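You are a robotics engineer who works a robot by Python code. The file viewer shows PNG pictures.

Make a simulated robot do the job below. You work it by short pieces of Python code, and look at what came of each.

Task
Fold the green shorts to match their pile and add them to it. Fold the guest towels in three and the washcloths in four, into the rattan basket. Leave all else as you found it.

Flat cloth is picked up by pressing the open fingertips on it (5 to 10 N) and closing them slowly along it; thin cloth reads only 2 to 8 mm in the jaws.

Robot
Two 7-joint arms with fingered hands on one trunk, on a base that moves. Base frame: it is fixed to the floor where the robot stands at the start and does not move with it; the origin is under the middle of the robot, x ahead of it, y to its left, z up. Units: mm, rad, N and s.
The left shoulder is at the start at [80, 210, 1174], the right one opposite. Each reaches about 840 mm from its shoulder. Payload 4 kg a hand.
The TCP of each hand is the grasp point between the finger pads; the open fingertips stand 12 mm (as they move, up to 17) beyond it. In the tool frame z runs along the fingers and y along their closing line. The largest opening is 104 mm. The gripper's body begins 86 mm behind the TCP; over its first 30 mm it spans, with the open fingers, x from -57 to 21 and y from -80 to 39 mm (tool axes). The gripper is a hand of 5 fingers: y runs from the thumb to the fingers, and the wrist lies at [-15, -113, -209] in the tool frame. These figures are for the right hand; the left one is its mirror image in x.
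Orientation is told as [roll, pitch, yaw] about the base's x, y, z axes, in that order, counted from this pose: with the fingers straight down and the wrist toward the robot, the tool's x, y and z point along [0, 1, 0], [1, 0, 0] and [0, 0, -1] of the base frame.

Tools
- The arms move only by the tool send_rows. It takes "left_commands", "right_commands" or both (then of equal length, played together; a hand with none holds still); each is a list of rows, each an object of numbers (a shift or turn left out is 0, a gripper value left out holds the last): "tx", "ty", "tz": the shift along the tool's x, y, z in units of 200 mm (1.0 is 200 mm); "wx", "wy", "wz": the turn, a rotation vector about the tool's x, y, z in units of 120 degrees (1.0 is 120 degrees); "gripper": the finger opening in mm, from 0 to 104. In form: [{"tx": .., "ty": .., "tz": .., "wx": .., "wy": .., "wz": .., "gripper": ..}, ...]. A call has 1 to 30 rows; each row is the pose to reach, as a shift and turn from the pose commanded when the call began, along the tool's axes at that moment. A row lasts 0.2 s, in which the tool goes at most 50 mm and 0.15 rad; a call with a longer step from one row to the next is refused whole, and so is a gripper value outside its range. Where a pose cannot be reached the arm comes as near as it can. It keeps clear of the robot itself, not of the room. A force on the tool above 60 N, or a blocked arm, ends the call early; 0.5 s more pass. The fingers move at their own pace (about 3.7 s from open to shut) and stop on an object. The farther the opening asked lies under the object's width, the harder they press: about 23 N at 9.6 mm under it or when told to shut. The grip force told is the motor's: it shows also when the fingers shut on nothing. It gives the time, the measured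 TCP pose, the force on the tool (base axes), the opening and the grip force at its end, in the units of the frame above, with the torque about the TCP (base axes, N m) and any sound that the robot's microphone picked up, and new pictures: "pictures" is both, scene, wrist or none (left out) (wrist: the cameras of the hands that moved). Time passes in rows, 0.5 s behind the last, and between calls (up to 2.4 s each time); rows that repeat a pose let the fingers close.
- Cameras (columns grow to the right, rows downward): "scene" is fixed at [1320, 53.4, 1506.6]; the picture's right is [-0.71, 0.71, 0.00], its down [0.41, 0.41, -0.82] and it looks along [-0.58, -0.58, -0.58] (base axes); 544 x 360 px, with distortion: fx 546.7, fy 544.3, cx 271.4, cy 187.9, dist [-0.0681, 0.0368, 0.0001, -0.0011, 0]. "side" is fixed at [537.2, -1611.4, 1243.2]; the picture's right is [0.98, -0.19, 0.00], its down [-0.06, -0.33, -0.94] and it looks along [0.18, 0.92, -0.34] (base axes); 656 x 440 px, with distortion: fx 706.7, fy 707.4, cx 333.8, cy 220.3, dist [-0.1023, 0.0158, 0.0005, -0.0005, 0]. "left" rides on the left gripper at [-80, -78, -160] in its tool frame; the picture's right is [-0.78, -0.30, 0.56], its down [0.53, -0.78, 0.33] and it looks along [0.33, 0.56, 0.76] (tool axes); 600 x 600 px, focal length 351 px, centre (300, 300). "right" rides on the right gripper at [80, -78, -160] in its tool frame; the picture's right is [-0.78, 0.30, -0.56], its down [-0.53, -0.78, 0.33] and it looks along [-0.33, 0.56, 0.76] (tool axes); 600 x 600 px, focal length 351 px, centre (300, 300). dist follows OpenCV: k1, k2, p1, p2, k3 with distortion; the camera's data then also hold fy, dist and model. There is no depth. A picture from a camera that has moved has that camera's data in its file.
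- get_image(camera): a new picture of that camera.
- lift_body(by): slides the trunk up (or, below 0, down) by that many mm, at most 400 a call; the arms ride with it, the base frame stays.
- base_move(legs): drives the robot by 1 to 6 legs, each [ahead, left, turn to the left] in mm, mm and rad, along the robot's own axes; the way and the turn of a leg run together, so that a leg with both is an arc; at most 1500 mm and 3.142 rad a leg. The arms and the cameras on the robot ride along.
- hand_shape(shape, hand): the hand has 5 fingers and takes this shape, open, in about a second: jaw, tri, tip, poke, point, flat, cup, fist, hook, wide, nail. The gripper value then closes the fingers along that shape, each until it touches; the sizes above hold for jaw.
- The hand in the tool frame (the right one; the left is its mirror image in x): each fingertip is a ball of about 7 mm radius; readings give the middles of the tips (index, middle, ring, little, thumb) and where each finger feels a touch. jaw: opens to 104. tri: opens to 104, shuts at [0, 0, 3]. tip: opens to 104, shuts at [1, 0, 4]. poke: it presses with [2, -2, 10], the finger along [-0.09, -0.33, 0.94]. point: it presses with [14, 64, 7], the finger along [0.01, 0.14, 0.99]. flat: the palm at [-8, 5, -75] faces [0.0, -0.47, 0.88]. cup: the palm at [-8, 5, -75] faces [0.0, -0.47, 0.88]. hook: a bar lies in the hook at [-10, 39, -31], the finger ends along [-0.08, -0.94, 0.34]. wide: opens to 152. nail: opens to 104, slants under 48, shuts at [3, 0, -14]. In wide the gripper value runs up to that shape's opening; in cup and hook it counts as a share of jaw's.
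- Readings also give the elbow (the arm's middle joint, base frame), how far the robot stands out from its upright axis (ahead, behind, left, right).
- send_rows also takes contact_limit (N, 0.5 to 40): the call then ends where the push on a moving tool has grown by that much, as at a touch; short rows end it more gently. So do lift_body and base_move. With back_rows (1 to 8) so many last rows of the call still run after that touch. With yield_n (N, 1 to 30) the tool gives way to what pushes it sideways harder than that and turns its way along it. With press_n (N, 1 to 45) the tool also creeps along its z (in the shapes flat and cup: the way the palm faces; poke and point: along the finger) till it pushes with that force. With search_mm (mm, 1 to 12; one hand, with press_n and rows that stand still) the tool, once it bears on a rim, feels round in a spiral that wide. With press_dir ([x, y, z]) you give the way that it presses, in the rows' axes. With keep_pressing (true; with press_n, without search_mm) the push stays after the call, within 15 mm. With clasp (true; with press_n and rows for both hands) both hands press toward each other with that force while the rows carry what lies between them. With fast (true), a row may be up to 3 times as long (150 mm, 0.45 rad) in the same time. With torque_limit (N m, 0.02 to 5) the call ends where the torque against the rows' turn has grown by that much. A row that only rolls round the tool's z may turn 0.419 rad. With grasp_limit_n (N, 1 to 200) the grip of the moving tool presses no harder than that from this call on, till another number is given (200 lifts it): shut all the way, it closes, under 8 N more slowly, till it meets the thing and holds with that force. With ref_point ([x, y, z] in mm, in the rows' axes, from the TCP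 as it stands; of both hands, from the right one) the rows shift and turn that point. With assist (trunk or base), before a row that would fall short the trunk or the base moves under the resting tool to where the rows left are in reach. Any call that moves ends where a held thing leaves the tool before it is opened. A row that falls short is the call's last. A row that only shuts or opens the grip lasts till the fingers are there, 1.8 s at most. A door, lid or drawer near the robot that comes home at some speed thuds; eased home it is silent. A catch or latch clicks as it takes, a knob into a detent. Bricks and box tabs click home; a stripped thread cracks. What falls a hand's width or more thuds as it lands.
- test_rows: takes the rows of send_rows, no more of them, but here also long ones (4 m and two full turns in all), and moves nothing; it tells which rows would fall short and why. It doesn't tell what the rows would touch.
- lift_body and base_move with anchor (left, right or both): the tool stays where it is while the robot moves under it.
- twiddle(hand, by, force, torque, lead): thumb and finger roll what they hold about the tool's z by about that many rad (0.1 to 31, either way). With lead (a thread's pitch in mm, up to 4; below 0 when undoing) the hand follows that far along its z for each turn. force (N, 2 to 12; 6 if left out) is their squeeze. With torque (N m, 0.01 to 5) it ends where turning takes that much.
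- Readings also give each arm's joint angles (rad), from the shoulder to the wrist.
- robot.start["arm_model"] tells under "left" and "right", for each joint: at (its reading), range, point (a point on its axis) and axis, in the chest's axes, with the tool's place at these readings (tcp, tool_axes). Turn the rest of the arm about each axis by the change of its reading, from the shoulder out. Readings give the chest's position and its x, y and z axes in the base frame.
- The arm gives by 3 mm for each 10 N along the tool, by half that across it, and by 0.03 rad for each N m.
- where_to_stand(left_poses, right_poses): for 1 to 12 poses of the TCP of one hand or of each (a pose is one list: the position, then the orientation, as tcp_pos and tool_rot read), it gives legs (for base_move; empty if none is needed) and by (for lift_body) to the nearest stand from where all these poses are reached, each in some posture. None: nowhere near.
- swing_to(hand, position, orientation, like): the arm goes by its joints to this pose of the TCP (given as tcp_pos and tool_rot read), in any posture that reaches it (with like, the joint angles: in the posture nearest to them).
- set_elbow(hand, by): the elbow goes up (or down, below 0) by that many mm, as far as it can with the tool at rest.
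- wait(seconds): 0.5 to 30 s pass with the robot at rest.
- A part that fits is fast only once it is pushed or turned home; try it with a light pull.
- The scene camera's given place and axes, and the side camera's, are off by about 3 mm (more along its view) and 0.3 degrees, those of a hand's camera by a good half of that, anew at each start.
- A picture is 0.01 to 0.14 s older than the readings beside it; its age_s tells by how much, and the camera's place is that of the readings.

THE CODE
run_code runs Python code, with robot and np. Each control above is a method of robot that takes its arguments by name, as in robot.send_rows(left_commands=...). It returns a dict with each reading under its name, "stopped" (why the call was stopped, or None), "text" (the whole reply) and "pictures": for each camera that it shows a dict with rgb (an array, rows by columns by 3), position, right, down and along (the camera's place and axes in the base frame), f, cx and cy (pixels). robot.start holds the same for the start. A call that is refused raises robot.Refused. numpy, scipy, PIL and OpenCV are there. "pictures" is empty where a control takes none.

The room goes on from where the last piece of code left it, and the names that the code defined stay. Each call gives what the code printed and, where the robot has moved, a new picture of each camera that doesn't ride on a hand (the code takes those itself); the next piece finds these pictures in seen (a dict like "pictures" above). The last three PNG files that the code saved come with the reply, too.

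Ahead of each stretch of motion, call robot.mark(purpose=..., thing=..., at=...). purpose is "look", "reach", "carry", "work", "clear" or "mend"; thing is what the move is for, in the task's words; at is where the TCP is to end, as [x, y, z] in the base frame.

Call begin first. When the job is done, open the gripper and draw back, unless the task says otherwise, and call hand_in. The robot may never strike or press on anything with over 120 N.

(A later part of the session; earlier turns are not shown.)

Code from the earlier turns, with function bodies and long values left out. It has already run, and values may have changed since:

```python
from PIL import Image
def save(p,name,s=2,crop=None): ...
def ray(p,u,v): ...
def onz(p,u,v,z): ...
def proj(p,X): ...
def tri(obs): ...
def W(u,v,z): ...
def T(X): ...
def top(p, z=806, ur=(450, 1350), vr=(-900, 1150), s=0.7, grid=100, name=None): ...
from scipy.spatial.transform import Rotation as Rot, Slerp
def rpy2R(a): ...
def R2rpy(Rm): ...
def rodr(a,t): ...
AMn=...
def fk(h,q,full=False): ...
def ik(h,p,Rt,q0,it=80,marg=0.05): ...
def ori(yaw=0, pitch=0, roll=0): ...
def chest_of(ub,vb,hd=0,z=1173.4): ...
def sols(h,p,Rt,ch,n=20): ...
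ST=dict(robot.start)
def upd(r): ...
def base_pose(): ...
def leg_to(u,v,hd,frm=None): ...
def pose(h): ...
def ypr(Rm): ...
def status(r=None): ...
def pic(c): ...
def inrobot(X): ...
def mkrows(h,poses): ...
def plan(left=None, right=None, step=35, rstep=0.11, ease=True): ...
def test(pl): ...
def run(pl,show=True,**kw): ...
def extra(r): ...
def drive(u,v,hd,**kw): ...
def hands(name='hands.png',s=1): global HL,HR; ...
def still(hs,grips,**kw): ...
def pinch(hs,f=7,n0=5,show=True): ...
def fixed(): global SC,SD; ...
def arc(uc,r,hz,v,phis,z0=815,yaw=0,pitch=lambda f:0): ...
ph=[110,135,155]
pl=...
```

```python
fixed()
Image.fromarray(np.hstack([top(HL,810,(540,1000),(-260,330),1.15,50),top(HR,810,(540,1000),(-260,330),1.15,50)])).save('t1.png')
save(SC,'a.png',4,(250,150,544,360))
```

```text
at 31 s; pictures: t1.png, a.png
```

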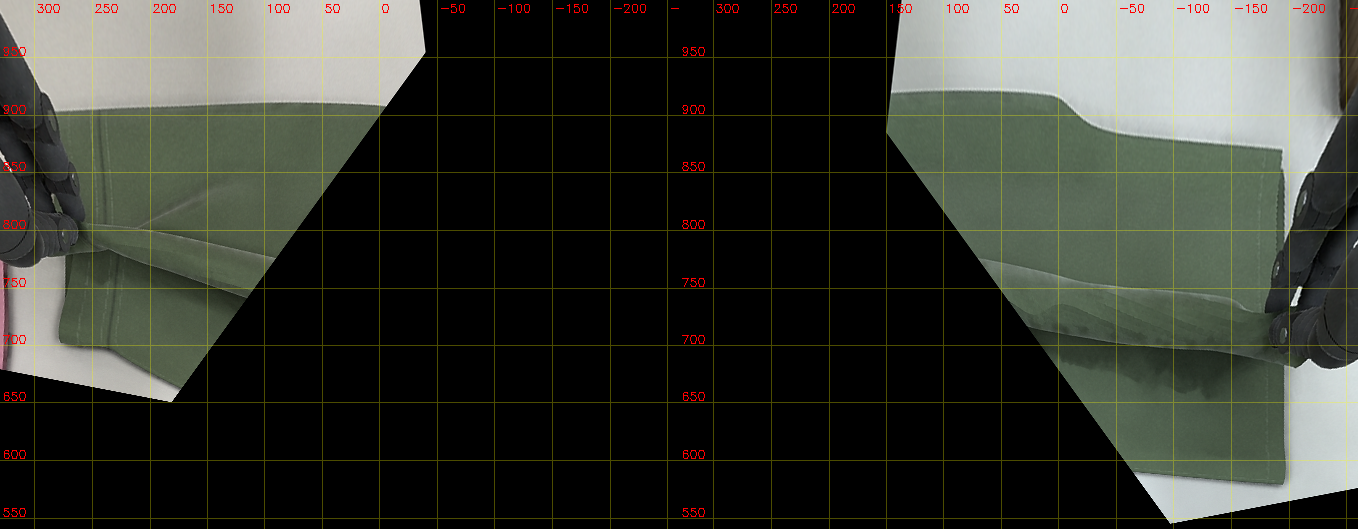

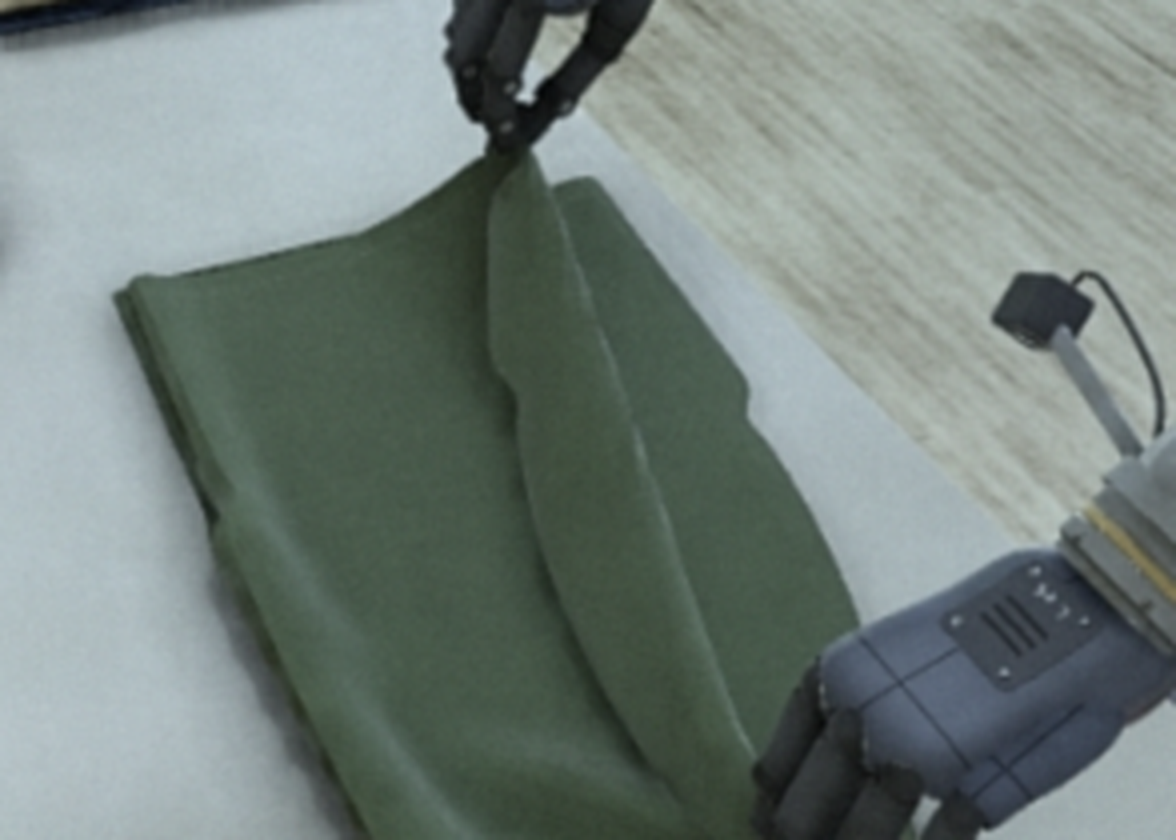

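```python
run(plan(left=[(750,247,826,0,8,0)],right=[(630,-162,826,0,8,0)],step=20),show=False)
robot.mark(purpose='clear',thing='green shorts',at=list(W(640,-165,900)))
still(['left','right'],[15,25,35])
r=run(plan(left=[(748,250,850,0,8,0,45),(760,262,930,0,5,0,45)],right=[(628,-165,850,0,8,0,45),(640,-175,930,0,5,0,45)],step=25)); hands()
```

```text
t 36.0 base [199.5  43.2  -0. ] chest z 1173.7
l [760.1 262.5 929.8] ypr [-0.1  5.1  0.1] F [-1.6  0.  -0.8] w 42.5 g 0.1 elb [443.  96. 977.] q [-0.71  0.88  1.1   1.78 -0.44 -1.48 -0.63]
r [ 640.4 -175.7  930.2] ypr [-0.2  4.9  0.2] F [-0.3 -0.1 -0.1] w 43.7 g 0.0 elb [ 336. -384.  977.] q [ 1.25  0.87 -1.43  2.22  0.54 -1.51  0.68]
  | left joints allow a turn about the tool's z of: [2.618, -3.142]
  | right joints allow a turn about the tool's z of: [0.698, -3.84]
at 36 s; pictures: scene, side, hands.png
```

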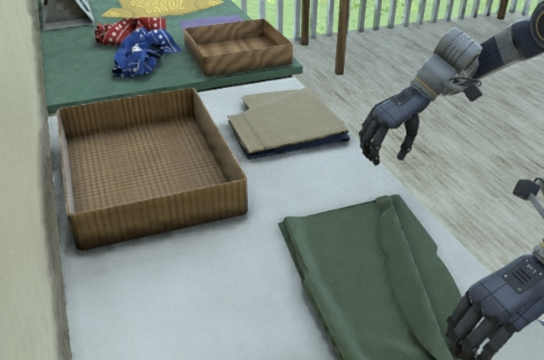

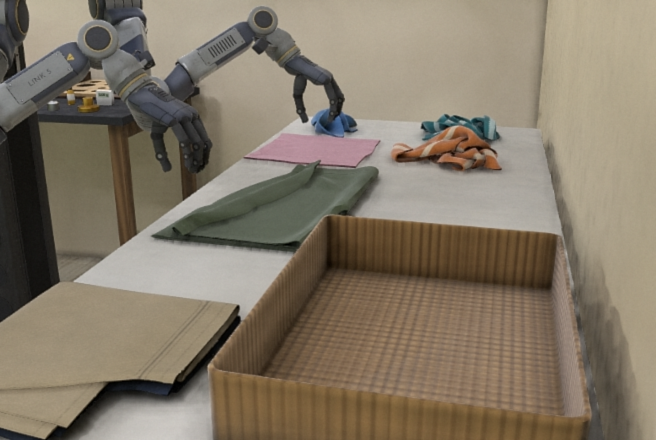

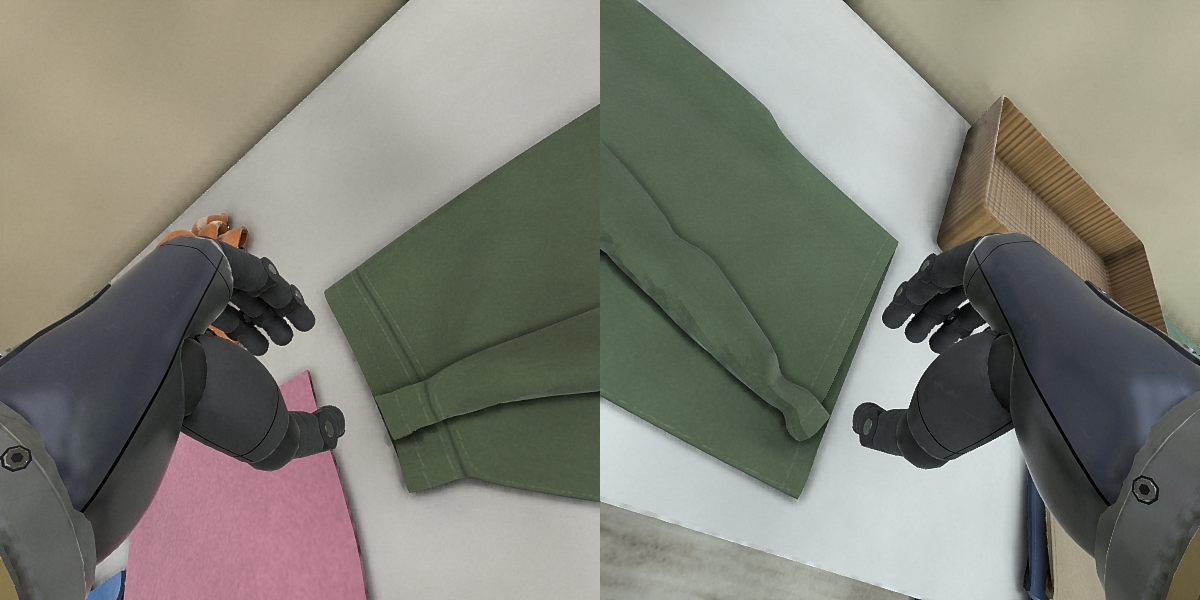

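```python
fixed()
Image.fromarray(np.vstack([np.hstack([top(HL,815,(560,950),(-230,310),1.3,50),top(HR,815,(560,950),(-230,310),1.3,50)]),np.hstack([top(SC,815,(560,950),(-230,310),1.3,50),top(SD,815,(560,950),(-230,310),1.3,50)])])).save('t1.png')
save(SD,'a.png',5,(140,140,400,260))
print(T(tri([(HR,76,233),(SC,379,250)])[0]),T(tri([(HR,298,241),(SC,285,218)])[0]))
```

```text
[715.98978548 -34.23371278 822.1       ] [ 851.81320351 -194.43661261  820.8       ]
at 36 s; pictures: t1.png, a.png
```

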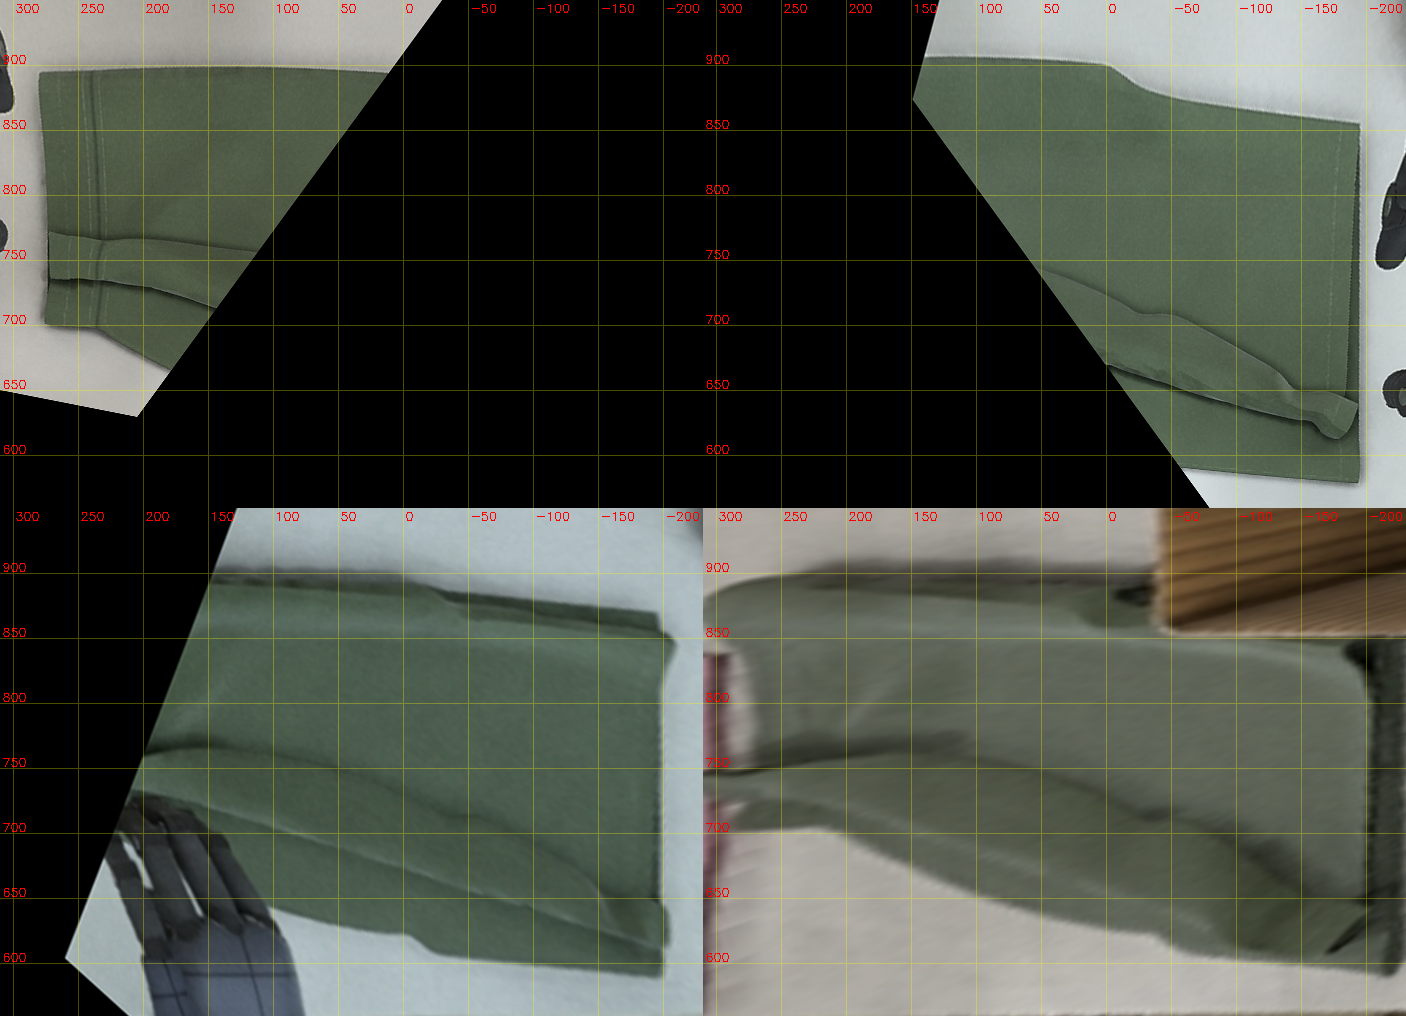

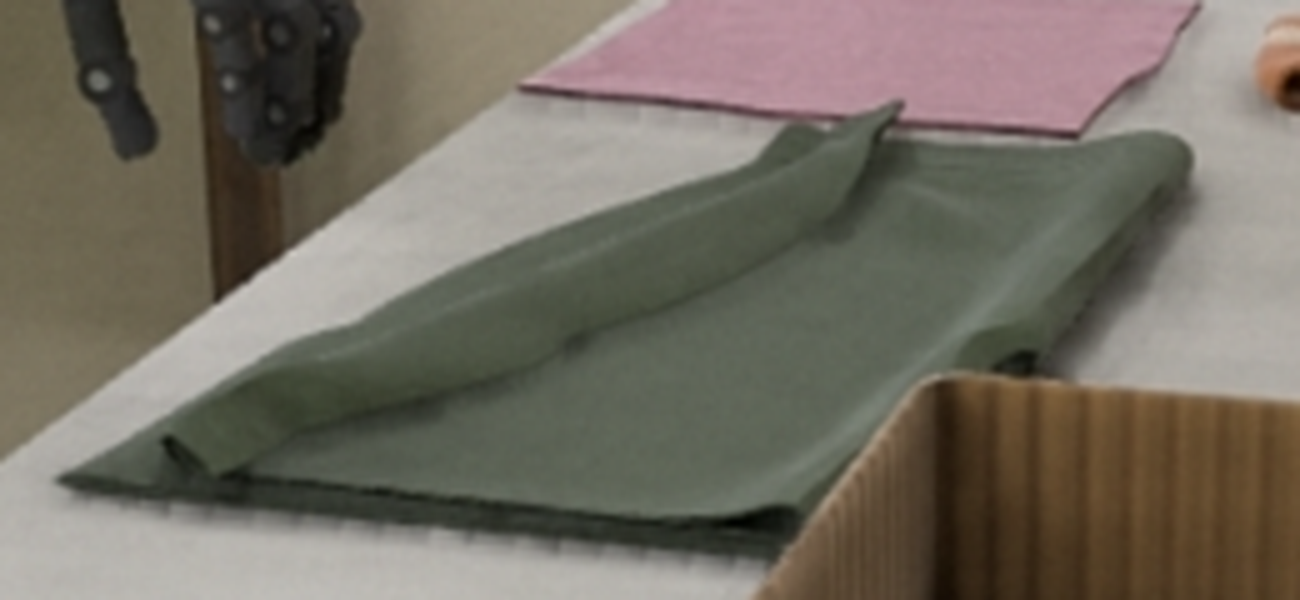

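```python
def tipat(u,v,zb,yaw=0,pitch=-20,g=80,roll=0):
    # TCP waypoint that puts the underside of the finger tips (index/middle) at u,v,zb
    Rt=ori(yaw,pitch,roll); off=T(Rt@np.array([0,g/2+7.5,4]))
    return (u-off[0],v-off[1],zb+7-off[2],yaw,pitch,roll,g)
robot.mark(purpose='mend',thing='green shorts (turned-back edge)',at=list(W(545,-55,840)))
pl=plan(left=[tipat(800,165,865),tipat(795,150,813)],right=[tipat(735,-70,865),tipat(738,-50,813)],step=30)
test(pl)
r=run(pl); hands(); print(ST['left_fingertips'],ST['right_fingertips'])
```

```text
8 rows: every row is in reach
left fingertips at the last pose, as now bent (base frame): [[766.0, -196.0, 826.0], [774.0, -181.0, 826.0], [782.0, -167.0, 830.0], [794.0, -156.0, 840.0], [718.0, -167.0, 848.0]]
right fingertips at the last pose, as now bent (base frame): [[636.0, -342.0, 826.0], [630.0, -358.0, 826.0], [625.0, -373.0, 830.0], [623.0, -390.0, 840.0], [584.0, -324.0, 847.0]]
t 38.0 base [199.5  43.2  -0. ] chest z 1173.6
l [751.7 149.1 840.3] ypr [ -0.1 -20.4  -0.3] F [-2.2  0.6  1.1] w 81.5 g 0.1 elb [441.  77. 992.] q [-0.78  0.95  1.04  1.31 -0.73 -1.53 -0.25]
r [694.6 -49.  839.8] ypr [ -0.1 -19.8  -0. ] F [-0.3  0.2  0.8] w 79.6 g 0.0 elb [ 486. -299.  998.] q [ 0.51  0.96 -1.29  1.56  0.71 -1.6   0.86]
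  | left joints allow a turn about the tool's z of: [1.745, -1.571]
  | right joints allow a turn about the tool's z of: [1.92, -2.269]
[[-6.1, 46.8, 4.6], [10.9, 46.5, 3.6], [27.2, 46.8, 0.4], [42.9, 45.7, -13.3], [0.4, -47.9, 3.0]] [[5.9, 46.6, 3.9], [-11.0, 47.4, 4.0], [-27.2, 47.7, 0.5], [-41.7, 44.4, -12.4], [-0.3, -47.8, 3.0]]
at 38 s; pictures: scene, side, hands.png
```

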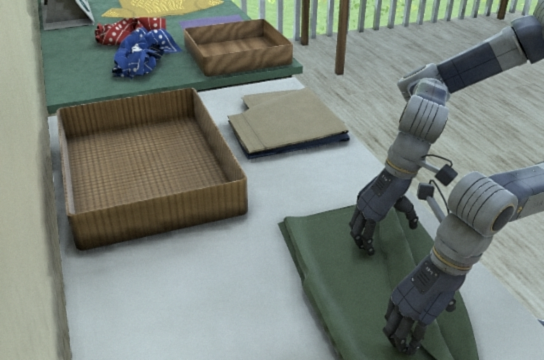

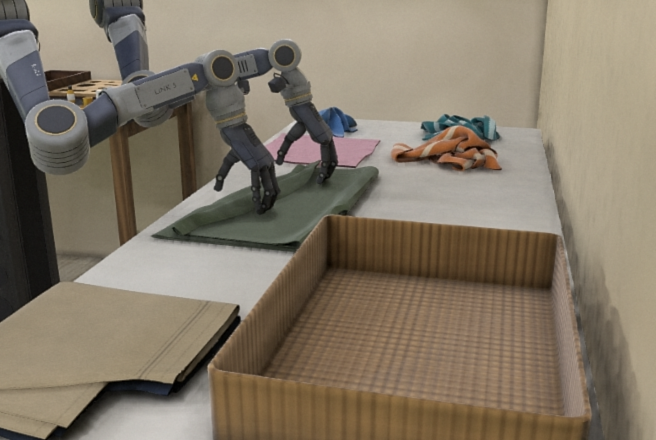

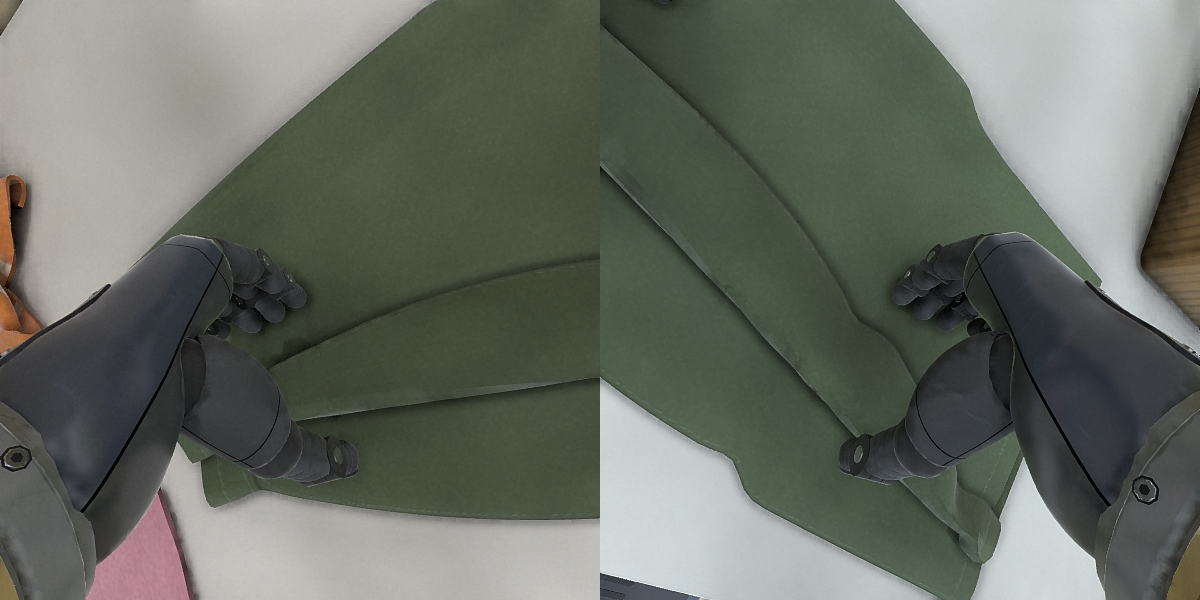

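```python
pl=plan(left=[tipat(750,150,812),tipat(700,150,815),tipat(665,150,822)],right=[tipat(693,-50,812),tipat(640,-50,815),tipat(605,-50,822)],step=18)
test(pl)
r=run(pl); hands()
```

```text
9 rows: every row is in reach
left fingertips at the last pose, as now bent (base frame): [[664.0, -148.0, 829.0], [671.0, -133.0, 829.0], [679.0, -119.0, 833.0], [688.0, -107.0, 846.0], [585.0, -106.0, 862.0]]
right fingertips at the last pose, as now bent (base frame): [[530.0, -295.0, 829.0], [523.0, -310.0, 829.0], [517.0, -326.0, 832.0], [514.0, -340.0, 846.0], [447.0, -263.0, 862.0]]
t 40.3 base [199.5  43.2  -0. ] chest z 1174.1
l [622.  149.9 848.8] ypr [  0.1 -19.7   0. ] F [-3.1  0.7  0.4] w 81.5 g 0.0 elb [336.  78. 938.] q [-1.18  0.69  1.19  1.86 -0.63 -1.74 -0.26]
r [561.8 -51.2 848.9] ypr [  0.2 -20.2  -0.2] F [-0.2  0.1  1.2] w 79.6 g 0.0 elb [ 429. -322.  964.] q [ 0.74  0.8  -1.5   2.05  0.6  -1.82  1.06]
  | left joints allow a turn about the tool's z of: [2.967, -2.967]
  | right joints allow a turn about the tool's z of: [2.269, -4.014]
at 40 s; pictures: scene, side, hands.png
```

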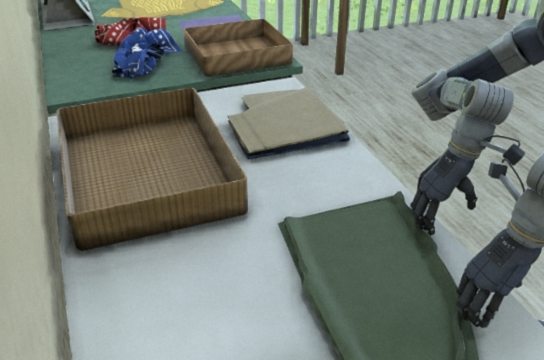

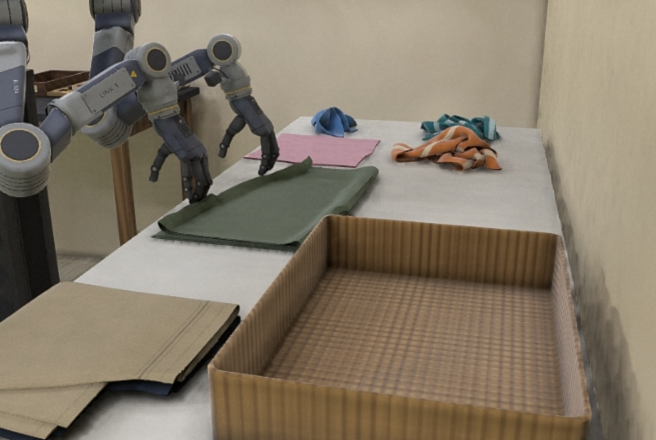

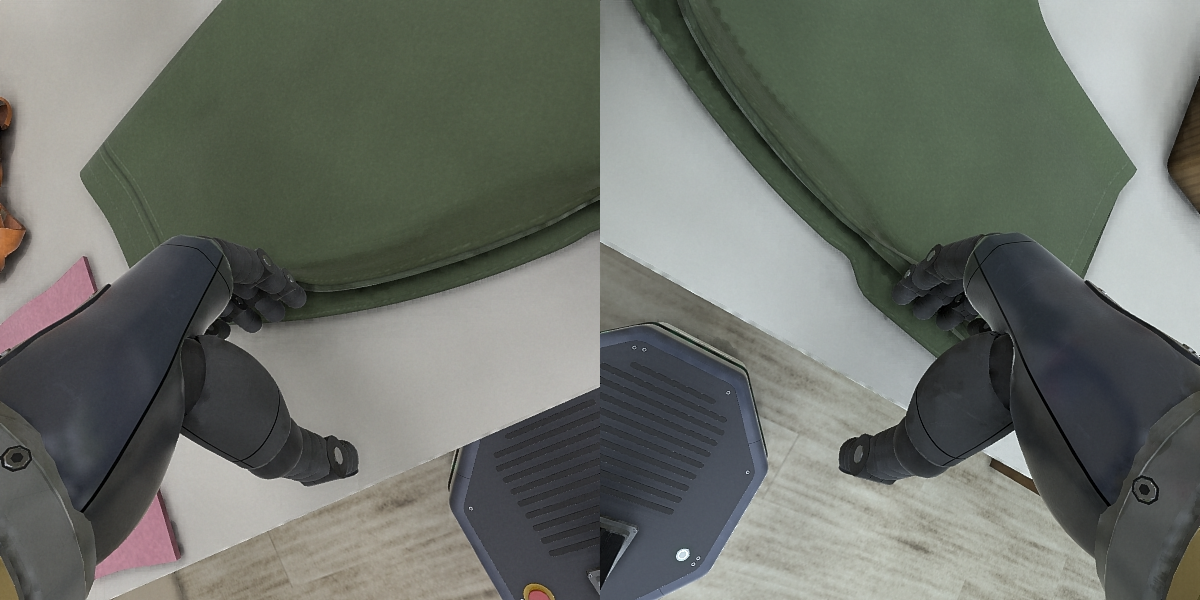

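```python
fixed()
save(SD,'a.png',5,(140,140,400,260)); save(SC,'b.png',4,(260,170,544,360))
Image.fromarray(np.hstack([top(HL,815,(560,950),(-230,310),1.3,50),top(HR,815,(560,950),(-230,310),1.3,50)])).save('t1.png')
```

```text
at 40 s; pictures: a.png, b.png, t1.png
```

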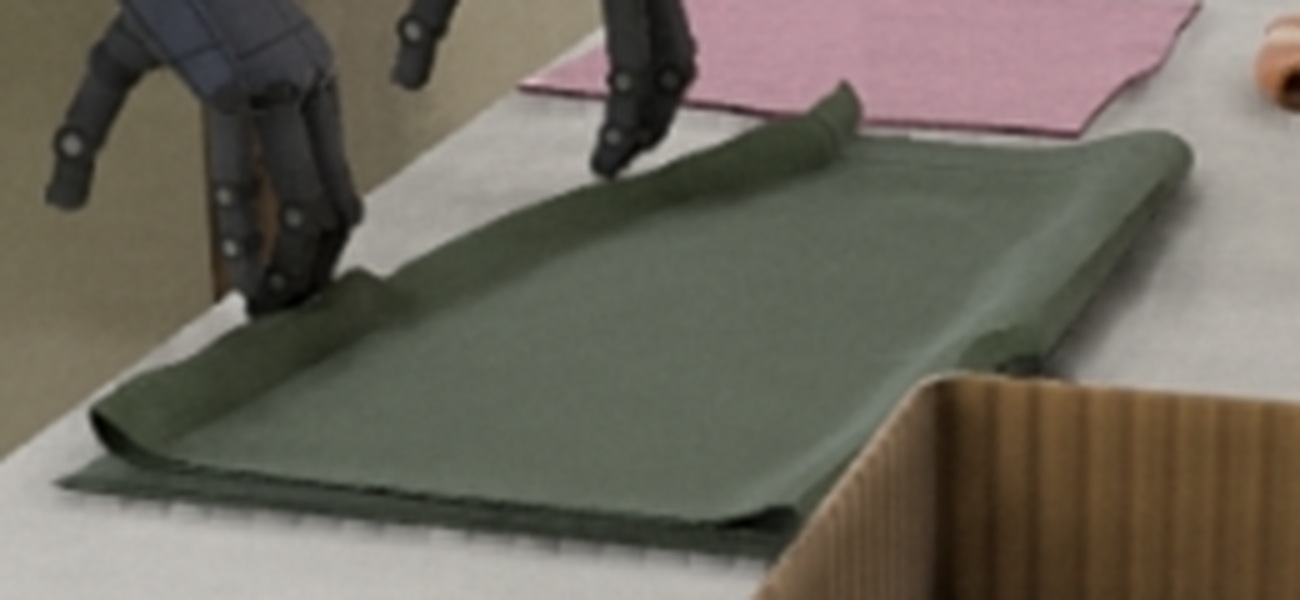

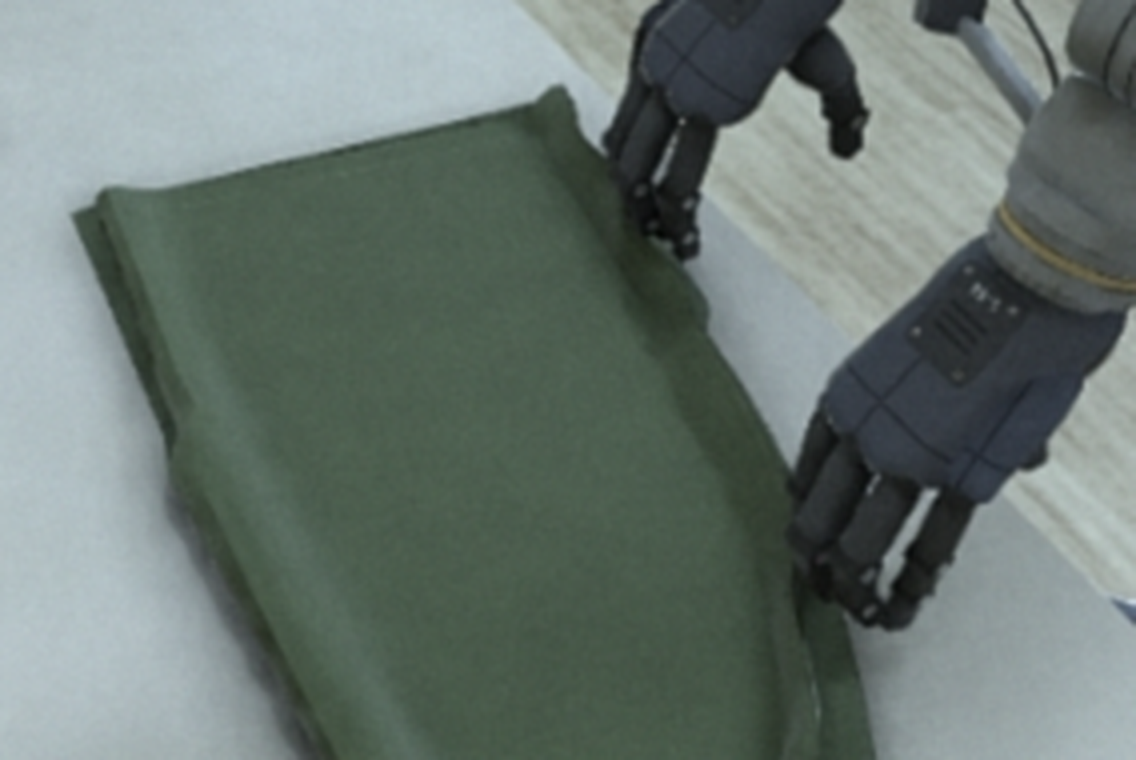

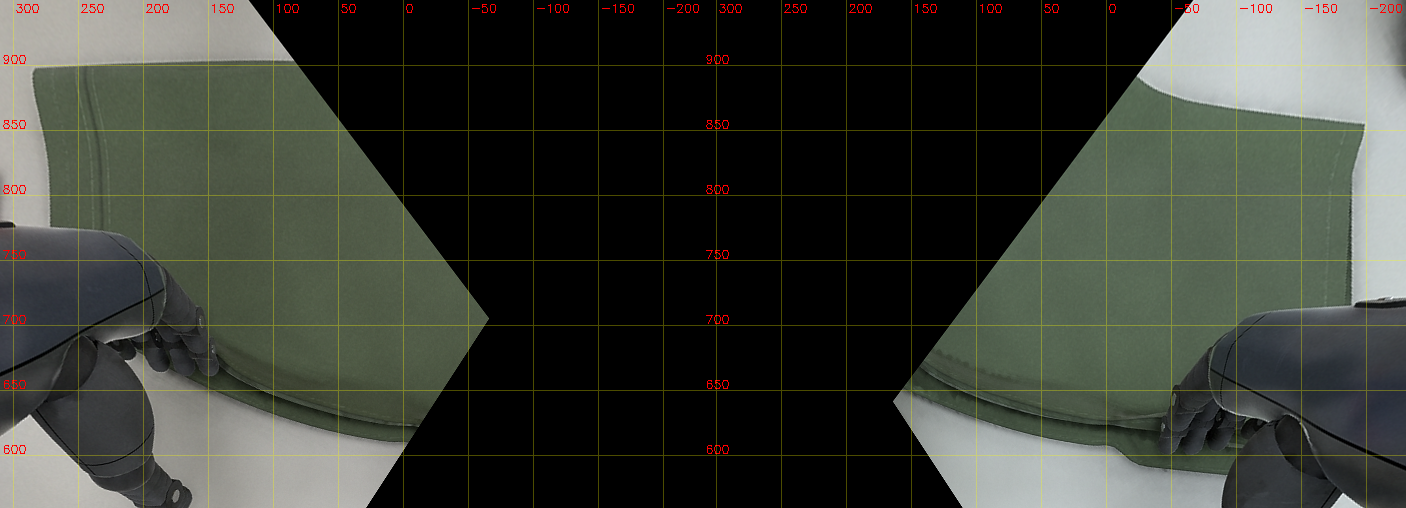

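```python
pl=plan(left=[tipat(668,140,845),tipat(692,120,838),tipat(690,120,811),tipat(665,120,808),tipat(640,120,807)],right=[tipat(608,-65,845),tipat(648,-90,838),tipat(646,-90,811),tipat(618,-90,808),tipat(592,-90,807)],step=18)
r=run(pl)
r=run(plan(left=[tipat(625,120,815),tipat(640,150,900)],right=[tipat(577,-90,815),tipat(610,-110,900)],step=30)); hands()
fixed();save(SD,'a.png',5,(140,140,400,260))
```

```text
t 42.8 base [199.5  43.2  -0. ] chest z 1174.1
l [596.6 119.7 834.2] ypr [  0.1 -20.2   0.2] F [-1.8  0.1 -0.9] w 81.5 g 0.0 elb [302.  86. 927.] q [-1.35  0.62  1.24  1.88 -0.62 -1.72 -0.13]
r [549.  -90.3 833.9] ypr [ -0.2 -19.6   0.1] F [-0.5 -0.4  1.5] w 79.6 g 0.0 elb [ 385. -359.  970.] q [ 1.    0.81 -1.68  2.12  0.59 -1.71  1.  ]
  | left joints allow a turn about the tool's z of: [0.873, -2.967]
  | right joints allow a turn about the tool's z of: [1.745, -4.014]
t 45.0 base [199.5  43.2  -0. ] chest z 1173.4
l [596.  149.7 925.5] ypr [  0.1 -19.8   0.1] F [-3.7 -0.1 -1.9] w 81.5 g 0.1 elb [353.  29. 990.] q [-1.2   0.94  1.15  2.   -0.92 -1.88 -0.45]
r [ 566.7 -109.6  926.8] ypr [  0.1 -20.2  -0. ] F [ 0.3 -0.2  0.7] w 79.6 g 0.0 elb [ 442. -395. 1068.] q [ 0.9   1.22 -1.42  2.15  1.07 -1.76  1.12]
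  | left joints allow a turn about the tool's z of: [2.793, -2.967]
  | right joints allow a turn about the tool's z of: [2.269, -3.84]
at 45 s; pictures: scene, side, hands.png, a.png
```

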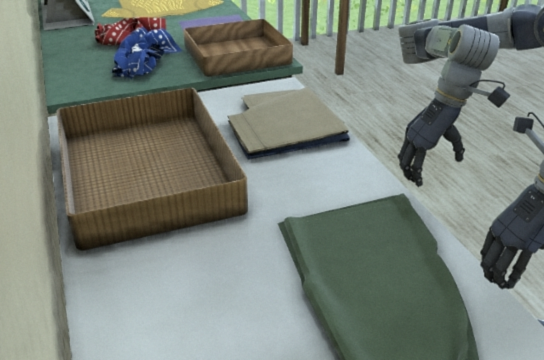

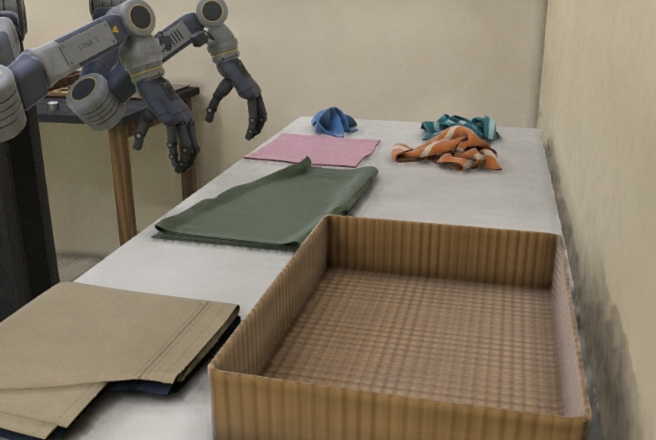

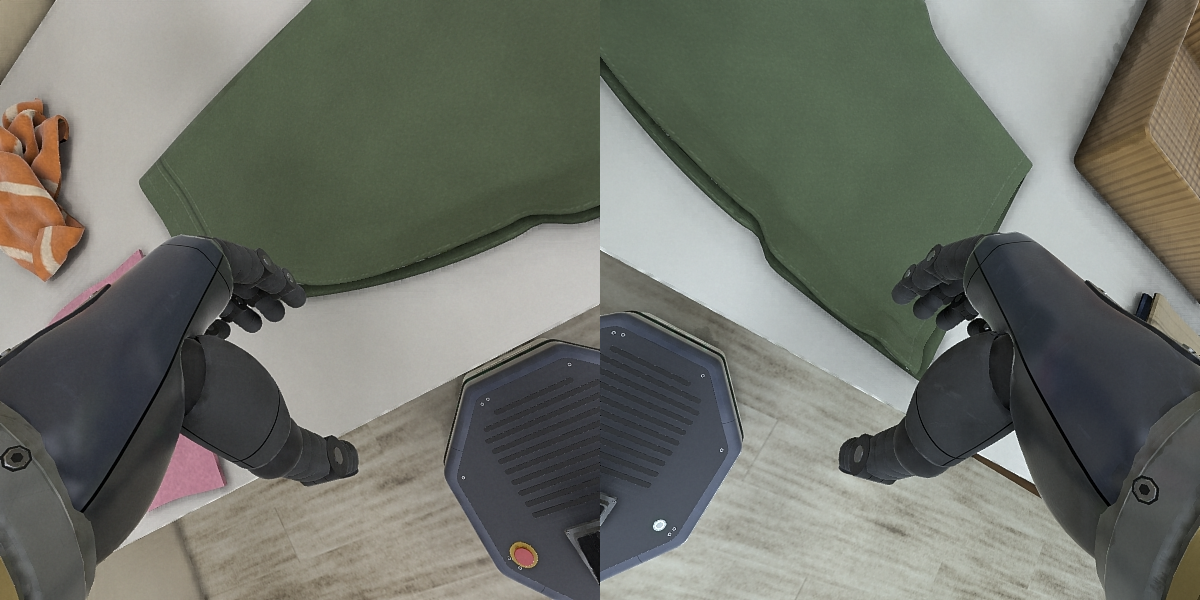

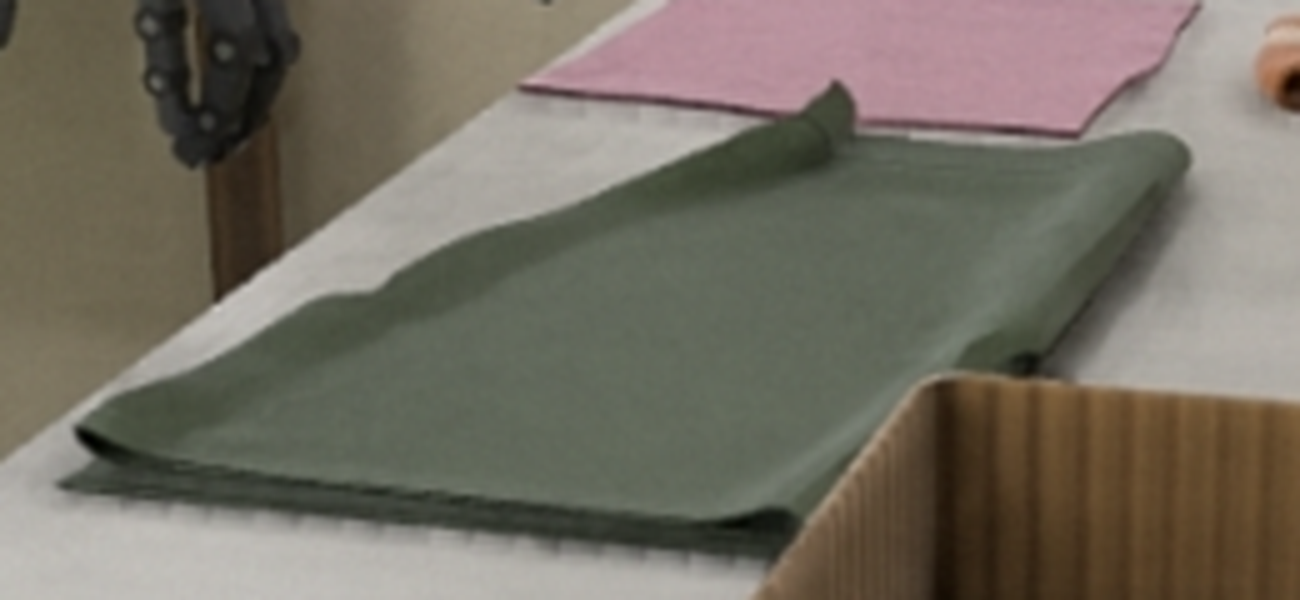

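```python
def simpath(h,wps,stance,q0=None,zc=None,n=6,verbose=True):
    # follow waypoints with local IK from q0; report worst margin, lowest elbow
    c,Rc=chest_of(*stance,z=zc or ST['chest position'][2]); q=np.array(ST[h+'_joint angles'] if q0 is None else q0); out=[]
    wps=np.array([w[:6] for w in wps],float)
    for a,b in zip(wps[:-1],wps[1:]):
        for t in np.linspace(0,1,n+1)[1:]:
            x=a+(b-a)*t; q,e,an=ik(h,Rc.T@(W(*x[:3])-c),Rc.T@ori(*x[3:]),q)
        el=T(Rc@fk(h,q,True)[2][3]+c); mg=np.minimum(q-AMn[h]['rg'][:,0],AMn[h]['rg'][:,1]-q)
        out.append((q.copy(),e,an,el,mg.min()))
        if verbose: print(h[0],b.round(),'err',round(e,1),round(an,3),'q',q.round(2),'elb',el.round(),'marg',round(mg.min(),2),mg.argmin()+1)
    return out
def cur(h,stance=None):
    p,Rm=pose(h)
    if stance is not None:
        u,v,hd=base_pose(); Rz=Rot.from_euler('z',stance[2]-hd,degrees=True).as_matrix()
        p=W(stance[0],stance[1],0)+Rz@(p-W(u,v,0)); Rm=Rz@Rm
    return tuple(np.r_[T(p),ypr(Rm)])
for st in[(360,0,0),(400,20,0)]:
    print(st)
    simpath('left',[cur('left',st),(855,245,900,-90,0,0),(855,245,815,-90,0,0),(855,5,1030,-90,-8,0),(852,-205,835,-90,-15,0)],st)
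    simpath('right',[cur('right',st),(745,245,900,90,0,0),(745,245,815,90,0,0),(745,5,1030,90,8,0),(742,-205,835,90,15,0)],st)
Image.fromarray(np.hstack([top(HL,812,(560,950),(-230,310),1.3,50),top(HR,812,(560,950),(-230,310),1.3,50)])).save('t1.png')
```

```text
(360, 0, 0)
l [855. 245. 900. -90.   0.   0.] err 0.0 0.0 q [-0.3   1.49  1.7   1.26 -1.16 -1.95 -2.49] elb [ 718.  103. 1153.] marg 0.06 6
l [855. 245. 815. -90.   0.   0.] err 0.2 0.001 q [-0.27  1.34  1.8   1.16 -1.07 -1.8  -2.52] elb [ 715.  115. 1110.] marg 0.2 6
l [ 855.    5. 1030.  -90.   -8.    0.] err 0.0 0.0 q [-0.93  1.77  1.55  1.29 -1.27 -1.81 -1.85] elb [ 597.  -36. 1233.] marg 0.19 6
l [ 852. -205.  835.  -90.  -15.    0.] err 0.3 0.0 q [-0.96  1.4   1.65  0.51 -1.19 -1.23 -1.23] elb [ 592.  -42. 1123.] marg 0.47 4
r [745. 245. 900.  90.   0.   0.] err 0.0 0.0 q [-0.22  1.26 -1.36  1.2   1.35 -1.01 -0.23] elb [ 720. -165. 1080.] marg 0.9 2
r [745. 245. 815.  90.   0.   0.] err 0.0 0.0 q [-0.24  1.12 -1.42  1.09  1.3  -0.87 -0.33] elb [ 704. -163. 1040.] marg 1.05 2
r [ 745.    5. 1030.   90.    8.    0.] err 0.0 0.0 q [ 0.6   1.29 -1.16  1.83  1.71 -1.31 -0.41] elb [ 663. -386. 1085.] marg 0.7 6
r [ 742. -205.  835.   90.   15.    0.] err 0.1 0.0 q [ 1.36  0.82 -1.46  1.58  1.71 -1.52 -1.41] elb [ 464. -425.  967.] marg 0.49 6
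(400, 20, 0)
l [855. 245. 900. -90.   0.   0.] err 0.0 0.0 q [-0.42  1.52  1.75  1.48 -1.22 -1.95 -2.6 ] elb [ 744.   91. 1164.] marg 0.06 6
l [855. 245. 815. -90.   0.   0.] err 0.0 0.0 q [-0.39  1.37  1.87  1.38 -1.11 -1.8  -2.63] elb [ 744.  103. 1120.] marg 0.2 6
l [ 855.    5. 1030.  -90.   -8.    0.] err 0.0 0.0 q [-1.09  1.82  1.57  1.44 -1.34 -1.77 -1.87] elb [ 596.  -35. 1248.] marg 0.24 6
l [ 852. -205.  835.  -90.  -15.    0.] err 0.2 0.0 q [-1.11  1.42  1.73  0.66 -1.23 -1.21 -1.24] elb [ 593.  -43. 1131.] marg 0.62 4
r [745. 245. 900.  90.   0.   0.] err 0.0 0.0 q [-0.14  1.24 -1.42  1.41  1.27 -1.02 -0.07] elb [ 761. -167. 1075.] marg 0.92 2
r [745. 245. 815.  90.   0.   0.] err 0.0 0.0 q [-0.15  1.09 -1.51  1.31  1.18 -0.86 -0.15] elb [ 744. -168. 1035.] marg 1.06 3
r [ 745.    5. 1030.   90.    8.    0.] err 0.0 0.0 q [ 0.73  1.3  -1.18  2.    1.74 -1.29 -0.35] elb [ 680. -393. 1087.] marg 0.57 4
r [ 742. -205.  835.   90.   15.    0.] err 0.1 0.0 q [ 1.56  0.84 -1.57  1.68  1.74 -1.54 -1.46] elb [ 461. -412.  973.] marg 0.31 1
at 45 s; pictures: t1.png
```

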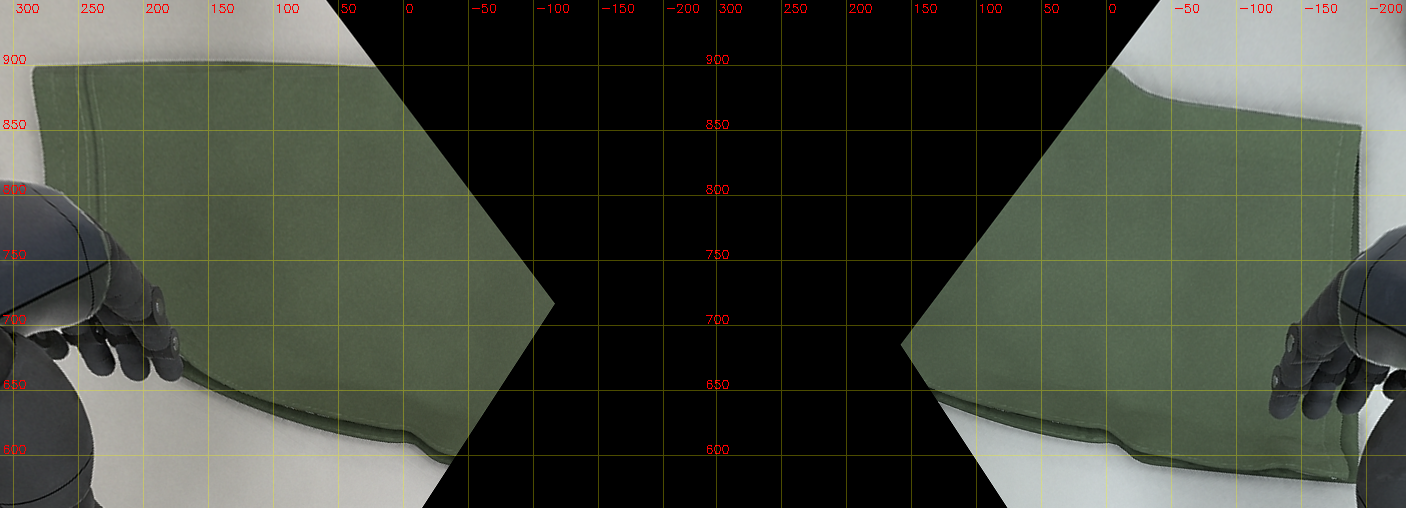

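```python
qr=np.array(ST['right_joint angles']); print(fk('right',qr)[0],fk('left',qr)[0])
st=(380,40,0)
c,Rc=chest_of(*base_pose(),z=1173.4)
for q0 in [(0.9,0.9,-1.3,1.8,1.5,-1.4,-0.5)]:
    q,e,a=ik('left',Rc.T@(W(675,255,920)-c),Rc.T@ori(-90,0,0),q0); print(q.round(2),e,a,T(Rc@fk('left',q,True)[2][3]+c).round())
    qL=q
    simpath('left',[(855,252,920,-90,0,0),(855,245,815,-90,0,0),(855,5,1030,-90,-8,0),(852,-205,835,-90,-15,0)],st,q0=q)
simpath('right',[cur('right',st),(745,245,900,90,0,0),(745,245,815,90,0,0),(745,5,1030,90,8,0),(742,-205,835,90,15,0)],st)
q1=np.array(ST['left_joint angles'])
for t in np.linspace(0,1,9):
    p,Rm,pts,_=fk('left',q1+(qL-q1)*t,True); print(T(Rc@p+c).round(),T(Rc@pts[3]+c).round(),T(Rc@pts[5]+c).round())
```

```text
[ 360.57068602 -153.57319254 -244.59349366] [ 360.57820241  156.22215224 -245.04379404]
[ 0.92  1.12 -1.18  1.41  1.65 -1.6  -1.14] 0.00036975421853206595 2.496818764426673e-07 [ 426.  478. 1036.]
l [855. 245. 815. -90.   0.   0.] err 0.0 0.0 q [ 0.93  0.94 -1.3   1.31  1.52 -1.46 -1.31] elb [587. 455. 993.] marg 0.55 6
l [ 855.    5. 1030.  -90.   -8.    0.] err 0.1 0.0 q [ 0.21  1.45 -1.12  1.32  1.58 -1.53 -0.5 ] elb [ 744.  332. 1130.] marg 0.47 6
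l [ 852. -205.  835.  -90.  -15.    0.] err 0.0 0.0 q [-0.6   1.33 -1.27  0.36  1.44 -1.14 -0.69] elb [ 708.  104. 1095.] marg 0.33 4
r [745. 245. 900.  90.   0.   0.] err 0.0 0.0 q [-0.08  1.24 -1.41  1.41  1.31 -1.03 -0.15] elb [ 741. -166. 1073.] marg 0.93 2
r [745. 245. 815.  90.   0.   0.] err 0.0 0.0 q [-0.08  1.09 -1.5   1.31  1.23 -0.88 -0.23] elb [ 724. -167. 1034.] marg 1.06 3
r [ 745.    5. 1030.   90.    8.    0.] err 0.0 0.0 q [ 0.77  1.29 -1.17  1.94  1.79 -1.33 -0.45] elb [ 651. -381. 1085.] marg 0.63 4
r [ 742. -205.  835.   90.   15.    0.] err 0.1 0.0 q [ 1.48  0.85 -1.49  1.57  1.76 -1.58 -1.5 ] elb [ 459. -395.  976.] marg 0.39 1
[589. 149. 927.] [348.  27. 990.] [ 553.  164. 1162.]
[679. 134. 999.] [408.  54. 992.] [ 575.  177. 1209.]
[ 737.  125. 1072.] [460.  97. 994.] [ 590.  188. 1249.]
[ 766.  118. 1122.] [500. 154. 998.] [ 603.  196. 1277.]
[ 778.  114. 1132.] [ 522.  220. 1002.] [ 620.  203. 1286.]
[ 778.  124. 1103.] [ 527.  292. 1009.] [ 643.  217. 1276.]
[ 763.  154. 1045.] [ 511.  362. 1017.] [ 669.  246. 1244.]
[729. 201. 979.] [ 476.  426. 1026.] [ 689.  296. 1194.]
[675. 255. 920.] [ 426.  478. 1036.] [ 690.  368. 1129.]
at 45 s; pictures: none, as the robot has not moved
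```

```python
def swing(h,wp,like=None):
    kw=dict(hand=h,position=[float(x) for x in W(*wp[:3])],orientation=[float(x) for x in R2rpy(ori(*wp[3:6]))])
    if like is not None: kw['like']=[float(x) for x in like]
    r=upd(robot.swing_to(**kw)); status(r); extra(r); return r
robot.mark(purpose='reach',thing='green shorts (waistband)',at=list(W(852,248,815)))
drive(385,20,0)
swing('left',(852,250,900,-90,0,0),like=(0.92,1.12,-1.18,1.41,1.65,-1.6,-1.14))
pl=plan(left=[(852,250,885,-90,0,0,50),(852,250,860,-90,0,0,50)],right=[(745,100,910,55,0,0,50),(745,248,860,90,0,0,50)],step=40,rstep=0.13)
test(pl)
```

```text
t 47.3 base [ 3.885e+02  2.330e+01 -1.000e-01] chest z 1173.4
l [785.5 127.6 925.8] ypr [  0.2 -19.8   0.1] F [-1.7 -0.2 -1.1] w 81.5 g 0.0 elb [542.   6. 990.] q [-1.19  0.94  1.15  2.   -0.92 -1.88 -0.45]
r [ 756.4 -131.7  927.2] ypr [  0.2 -20.1   0. ] F [-0.1 -1.   0.1] w 79.6 g 0.1 elb [ 633. -417. 1068.] q [ 0.89  1.22 -1.42  2.15  1.07 -1.76  1.12]
t 52.7 base [ 3.885e+02  2.330e+01 -1.000e-01] chest z 1173.2
l [851.9 250.2 900.2] ypr [-89.8   0.3   0.1] F [-0.7 -0.8 -1.5] w 81.5 g 0.1 elb [ 594.  455. 1012.] q [ 0.99  1.03 -1.16  1.47  1.58 -1.64 -1.18]
r [ 756.6 -130.8  927.3] ypr [  0.2 -20.2  -0.1] F [-0.2 -0.5  0.5] w 79.6 g 0.0 elb [ 634. -418. 1068.] q [ 0.89  1.22 -1.42  2.15  1.07 -1.76  1.12]
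15 rows: every row is in reach
left fingertips at the last pose, as now bent (base frame): [[853.0, -170.0, 856.0], [868.0, -178.0, 856.0], [883.0, -184.0, 860.0], [897.0, -190.0, 873.0], [899.0, -87.0, 857.0]]
right fingertips at the last pose, as now bent (base frame): [[795.0, -43.0, 856.0], [810.0, -50.0, 856.0], [826.0, -57.0, 859.0], [838.0, -65.0, 873.0], [760.0, -132.0, 857.0]]
at 53 s; pictures: scene, side
```

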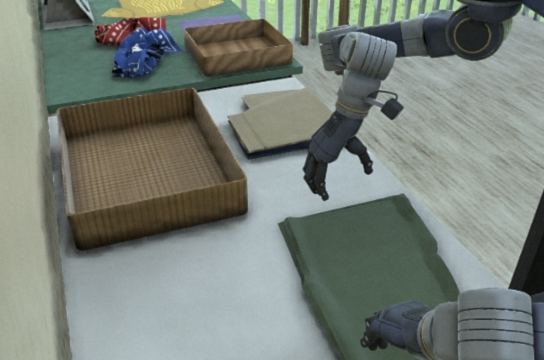

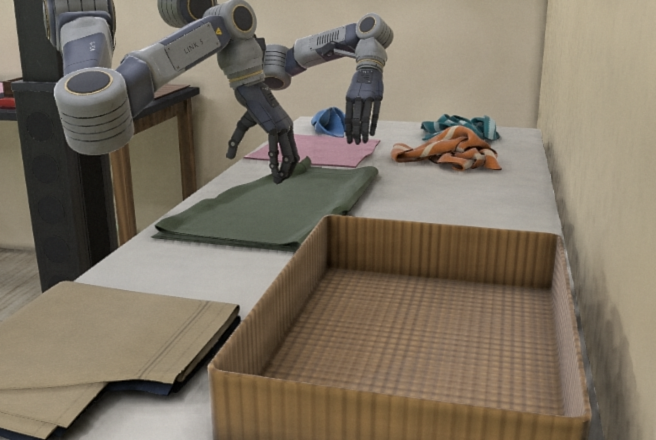

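```python
r=run(pl); hands()
Image.fromarray(np.hstack([top(HL,810,(660,950),(100,380),2.2,25),top(HR,810,(660,950),(100,380),2.2,25)])).save('t1.png')
```

```text
t 56.8 base [ 3.885e+02  2.330e+01 -1.000e-01] chest z 1172.9
l [851.6 250.7 860. ] ypr [-90.1  -0.1  -0.2] F [-1.5  0.9 -0.5] w 49.9 g 0.0 elb [586. 447. 995.] q [ 1.    0.96 -1.2   1.43  1.52 -1.6  -1.25]
r [745.7 247.3 860.2] ypr [89.9  0.3  0. ] F [ 0.2 -2.1  0.7] w 49.5 g 0.1 elb [ 752. -169. 1067.] q [-0.13  1.21 -1.51  1.37  1.26 -0.91 -0.1 ]
  | left joints allow a turn about the tool's z of: [2.094, -1.745]
  | right joints allow a turn about the tool's z of: [2.618, -1.396]
at 57 s; pictures: scene, side, hands.png, t1.png
```

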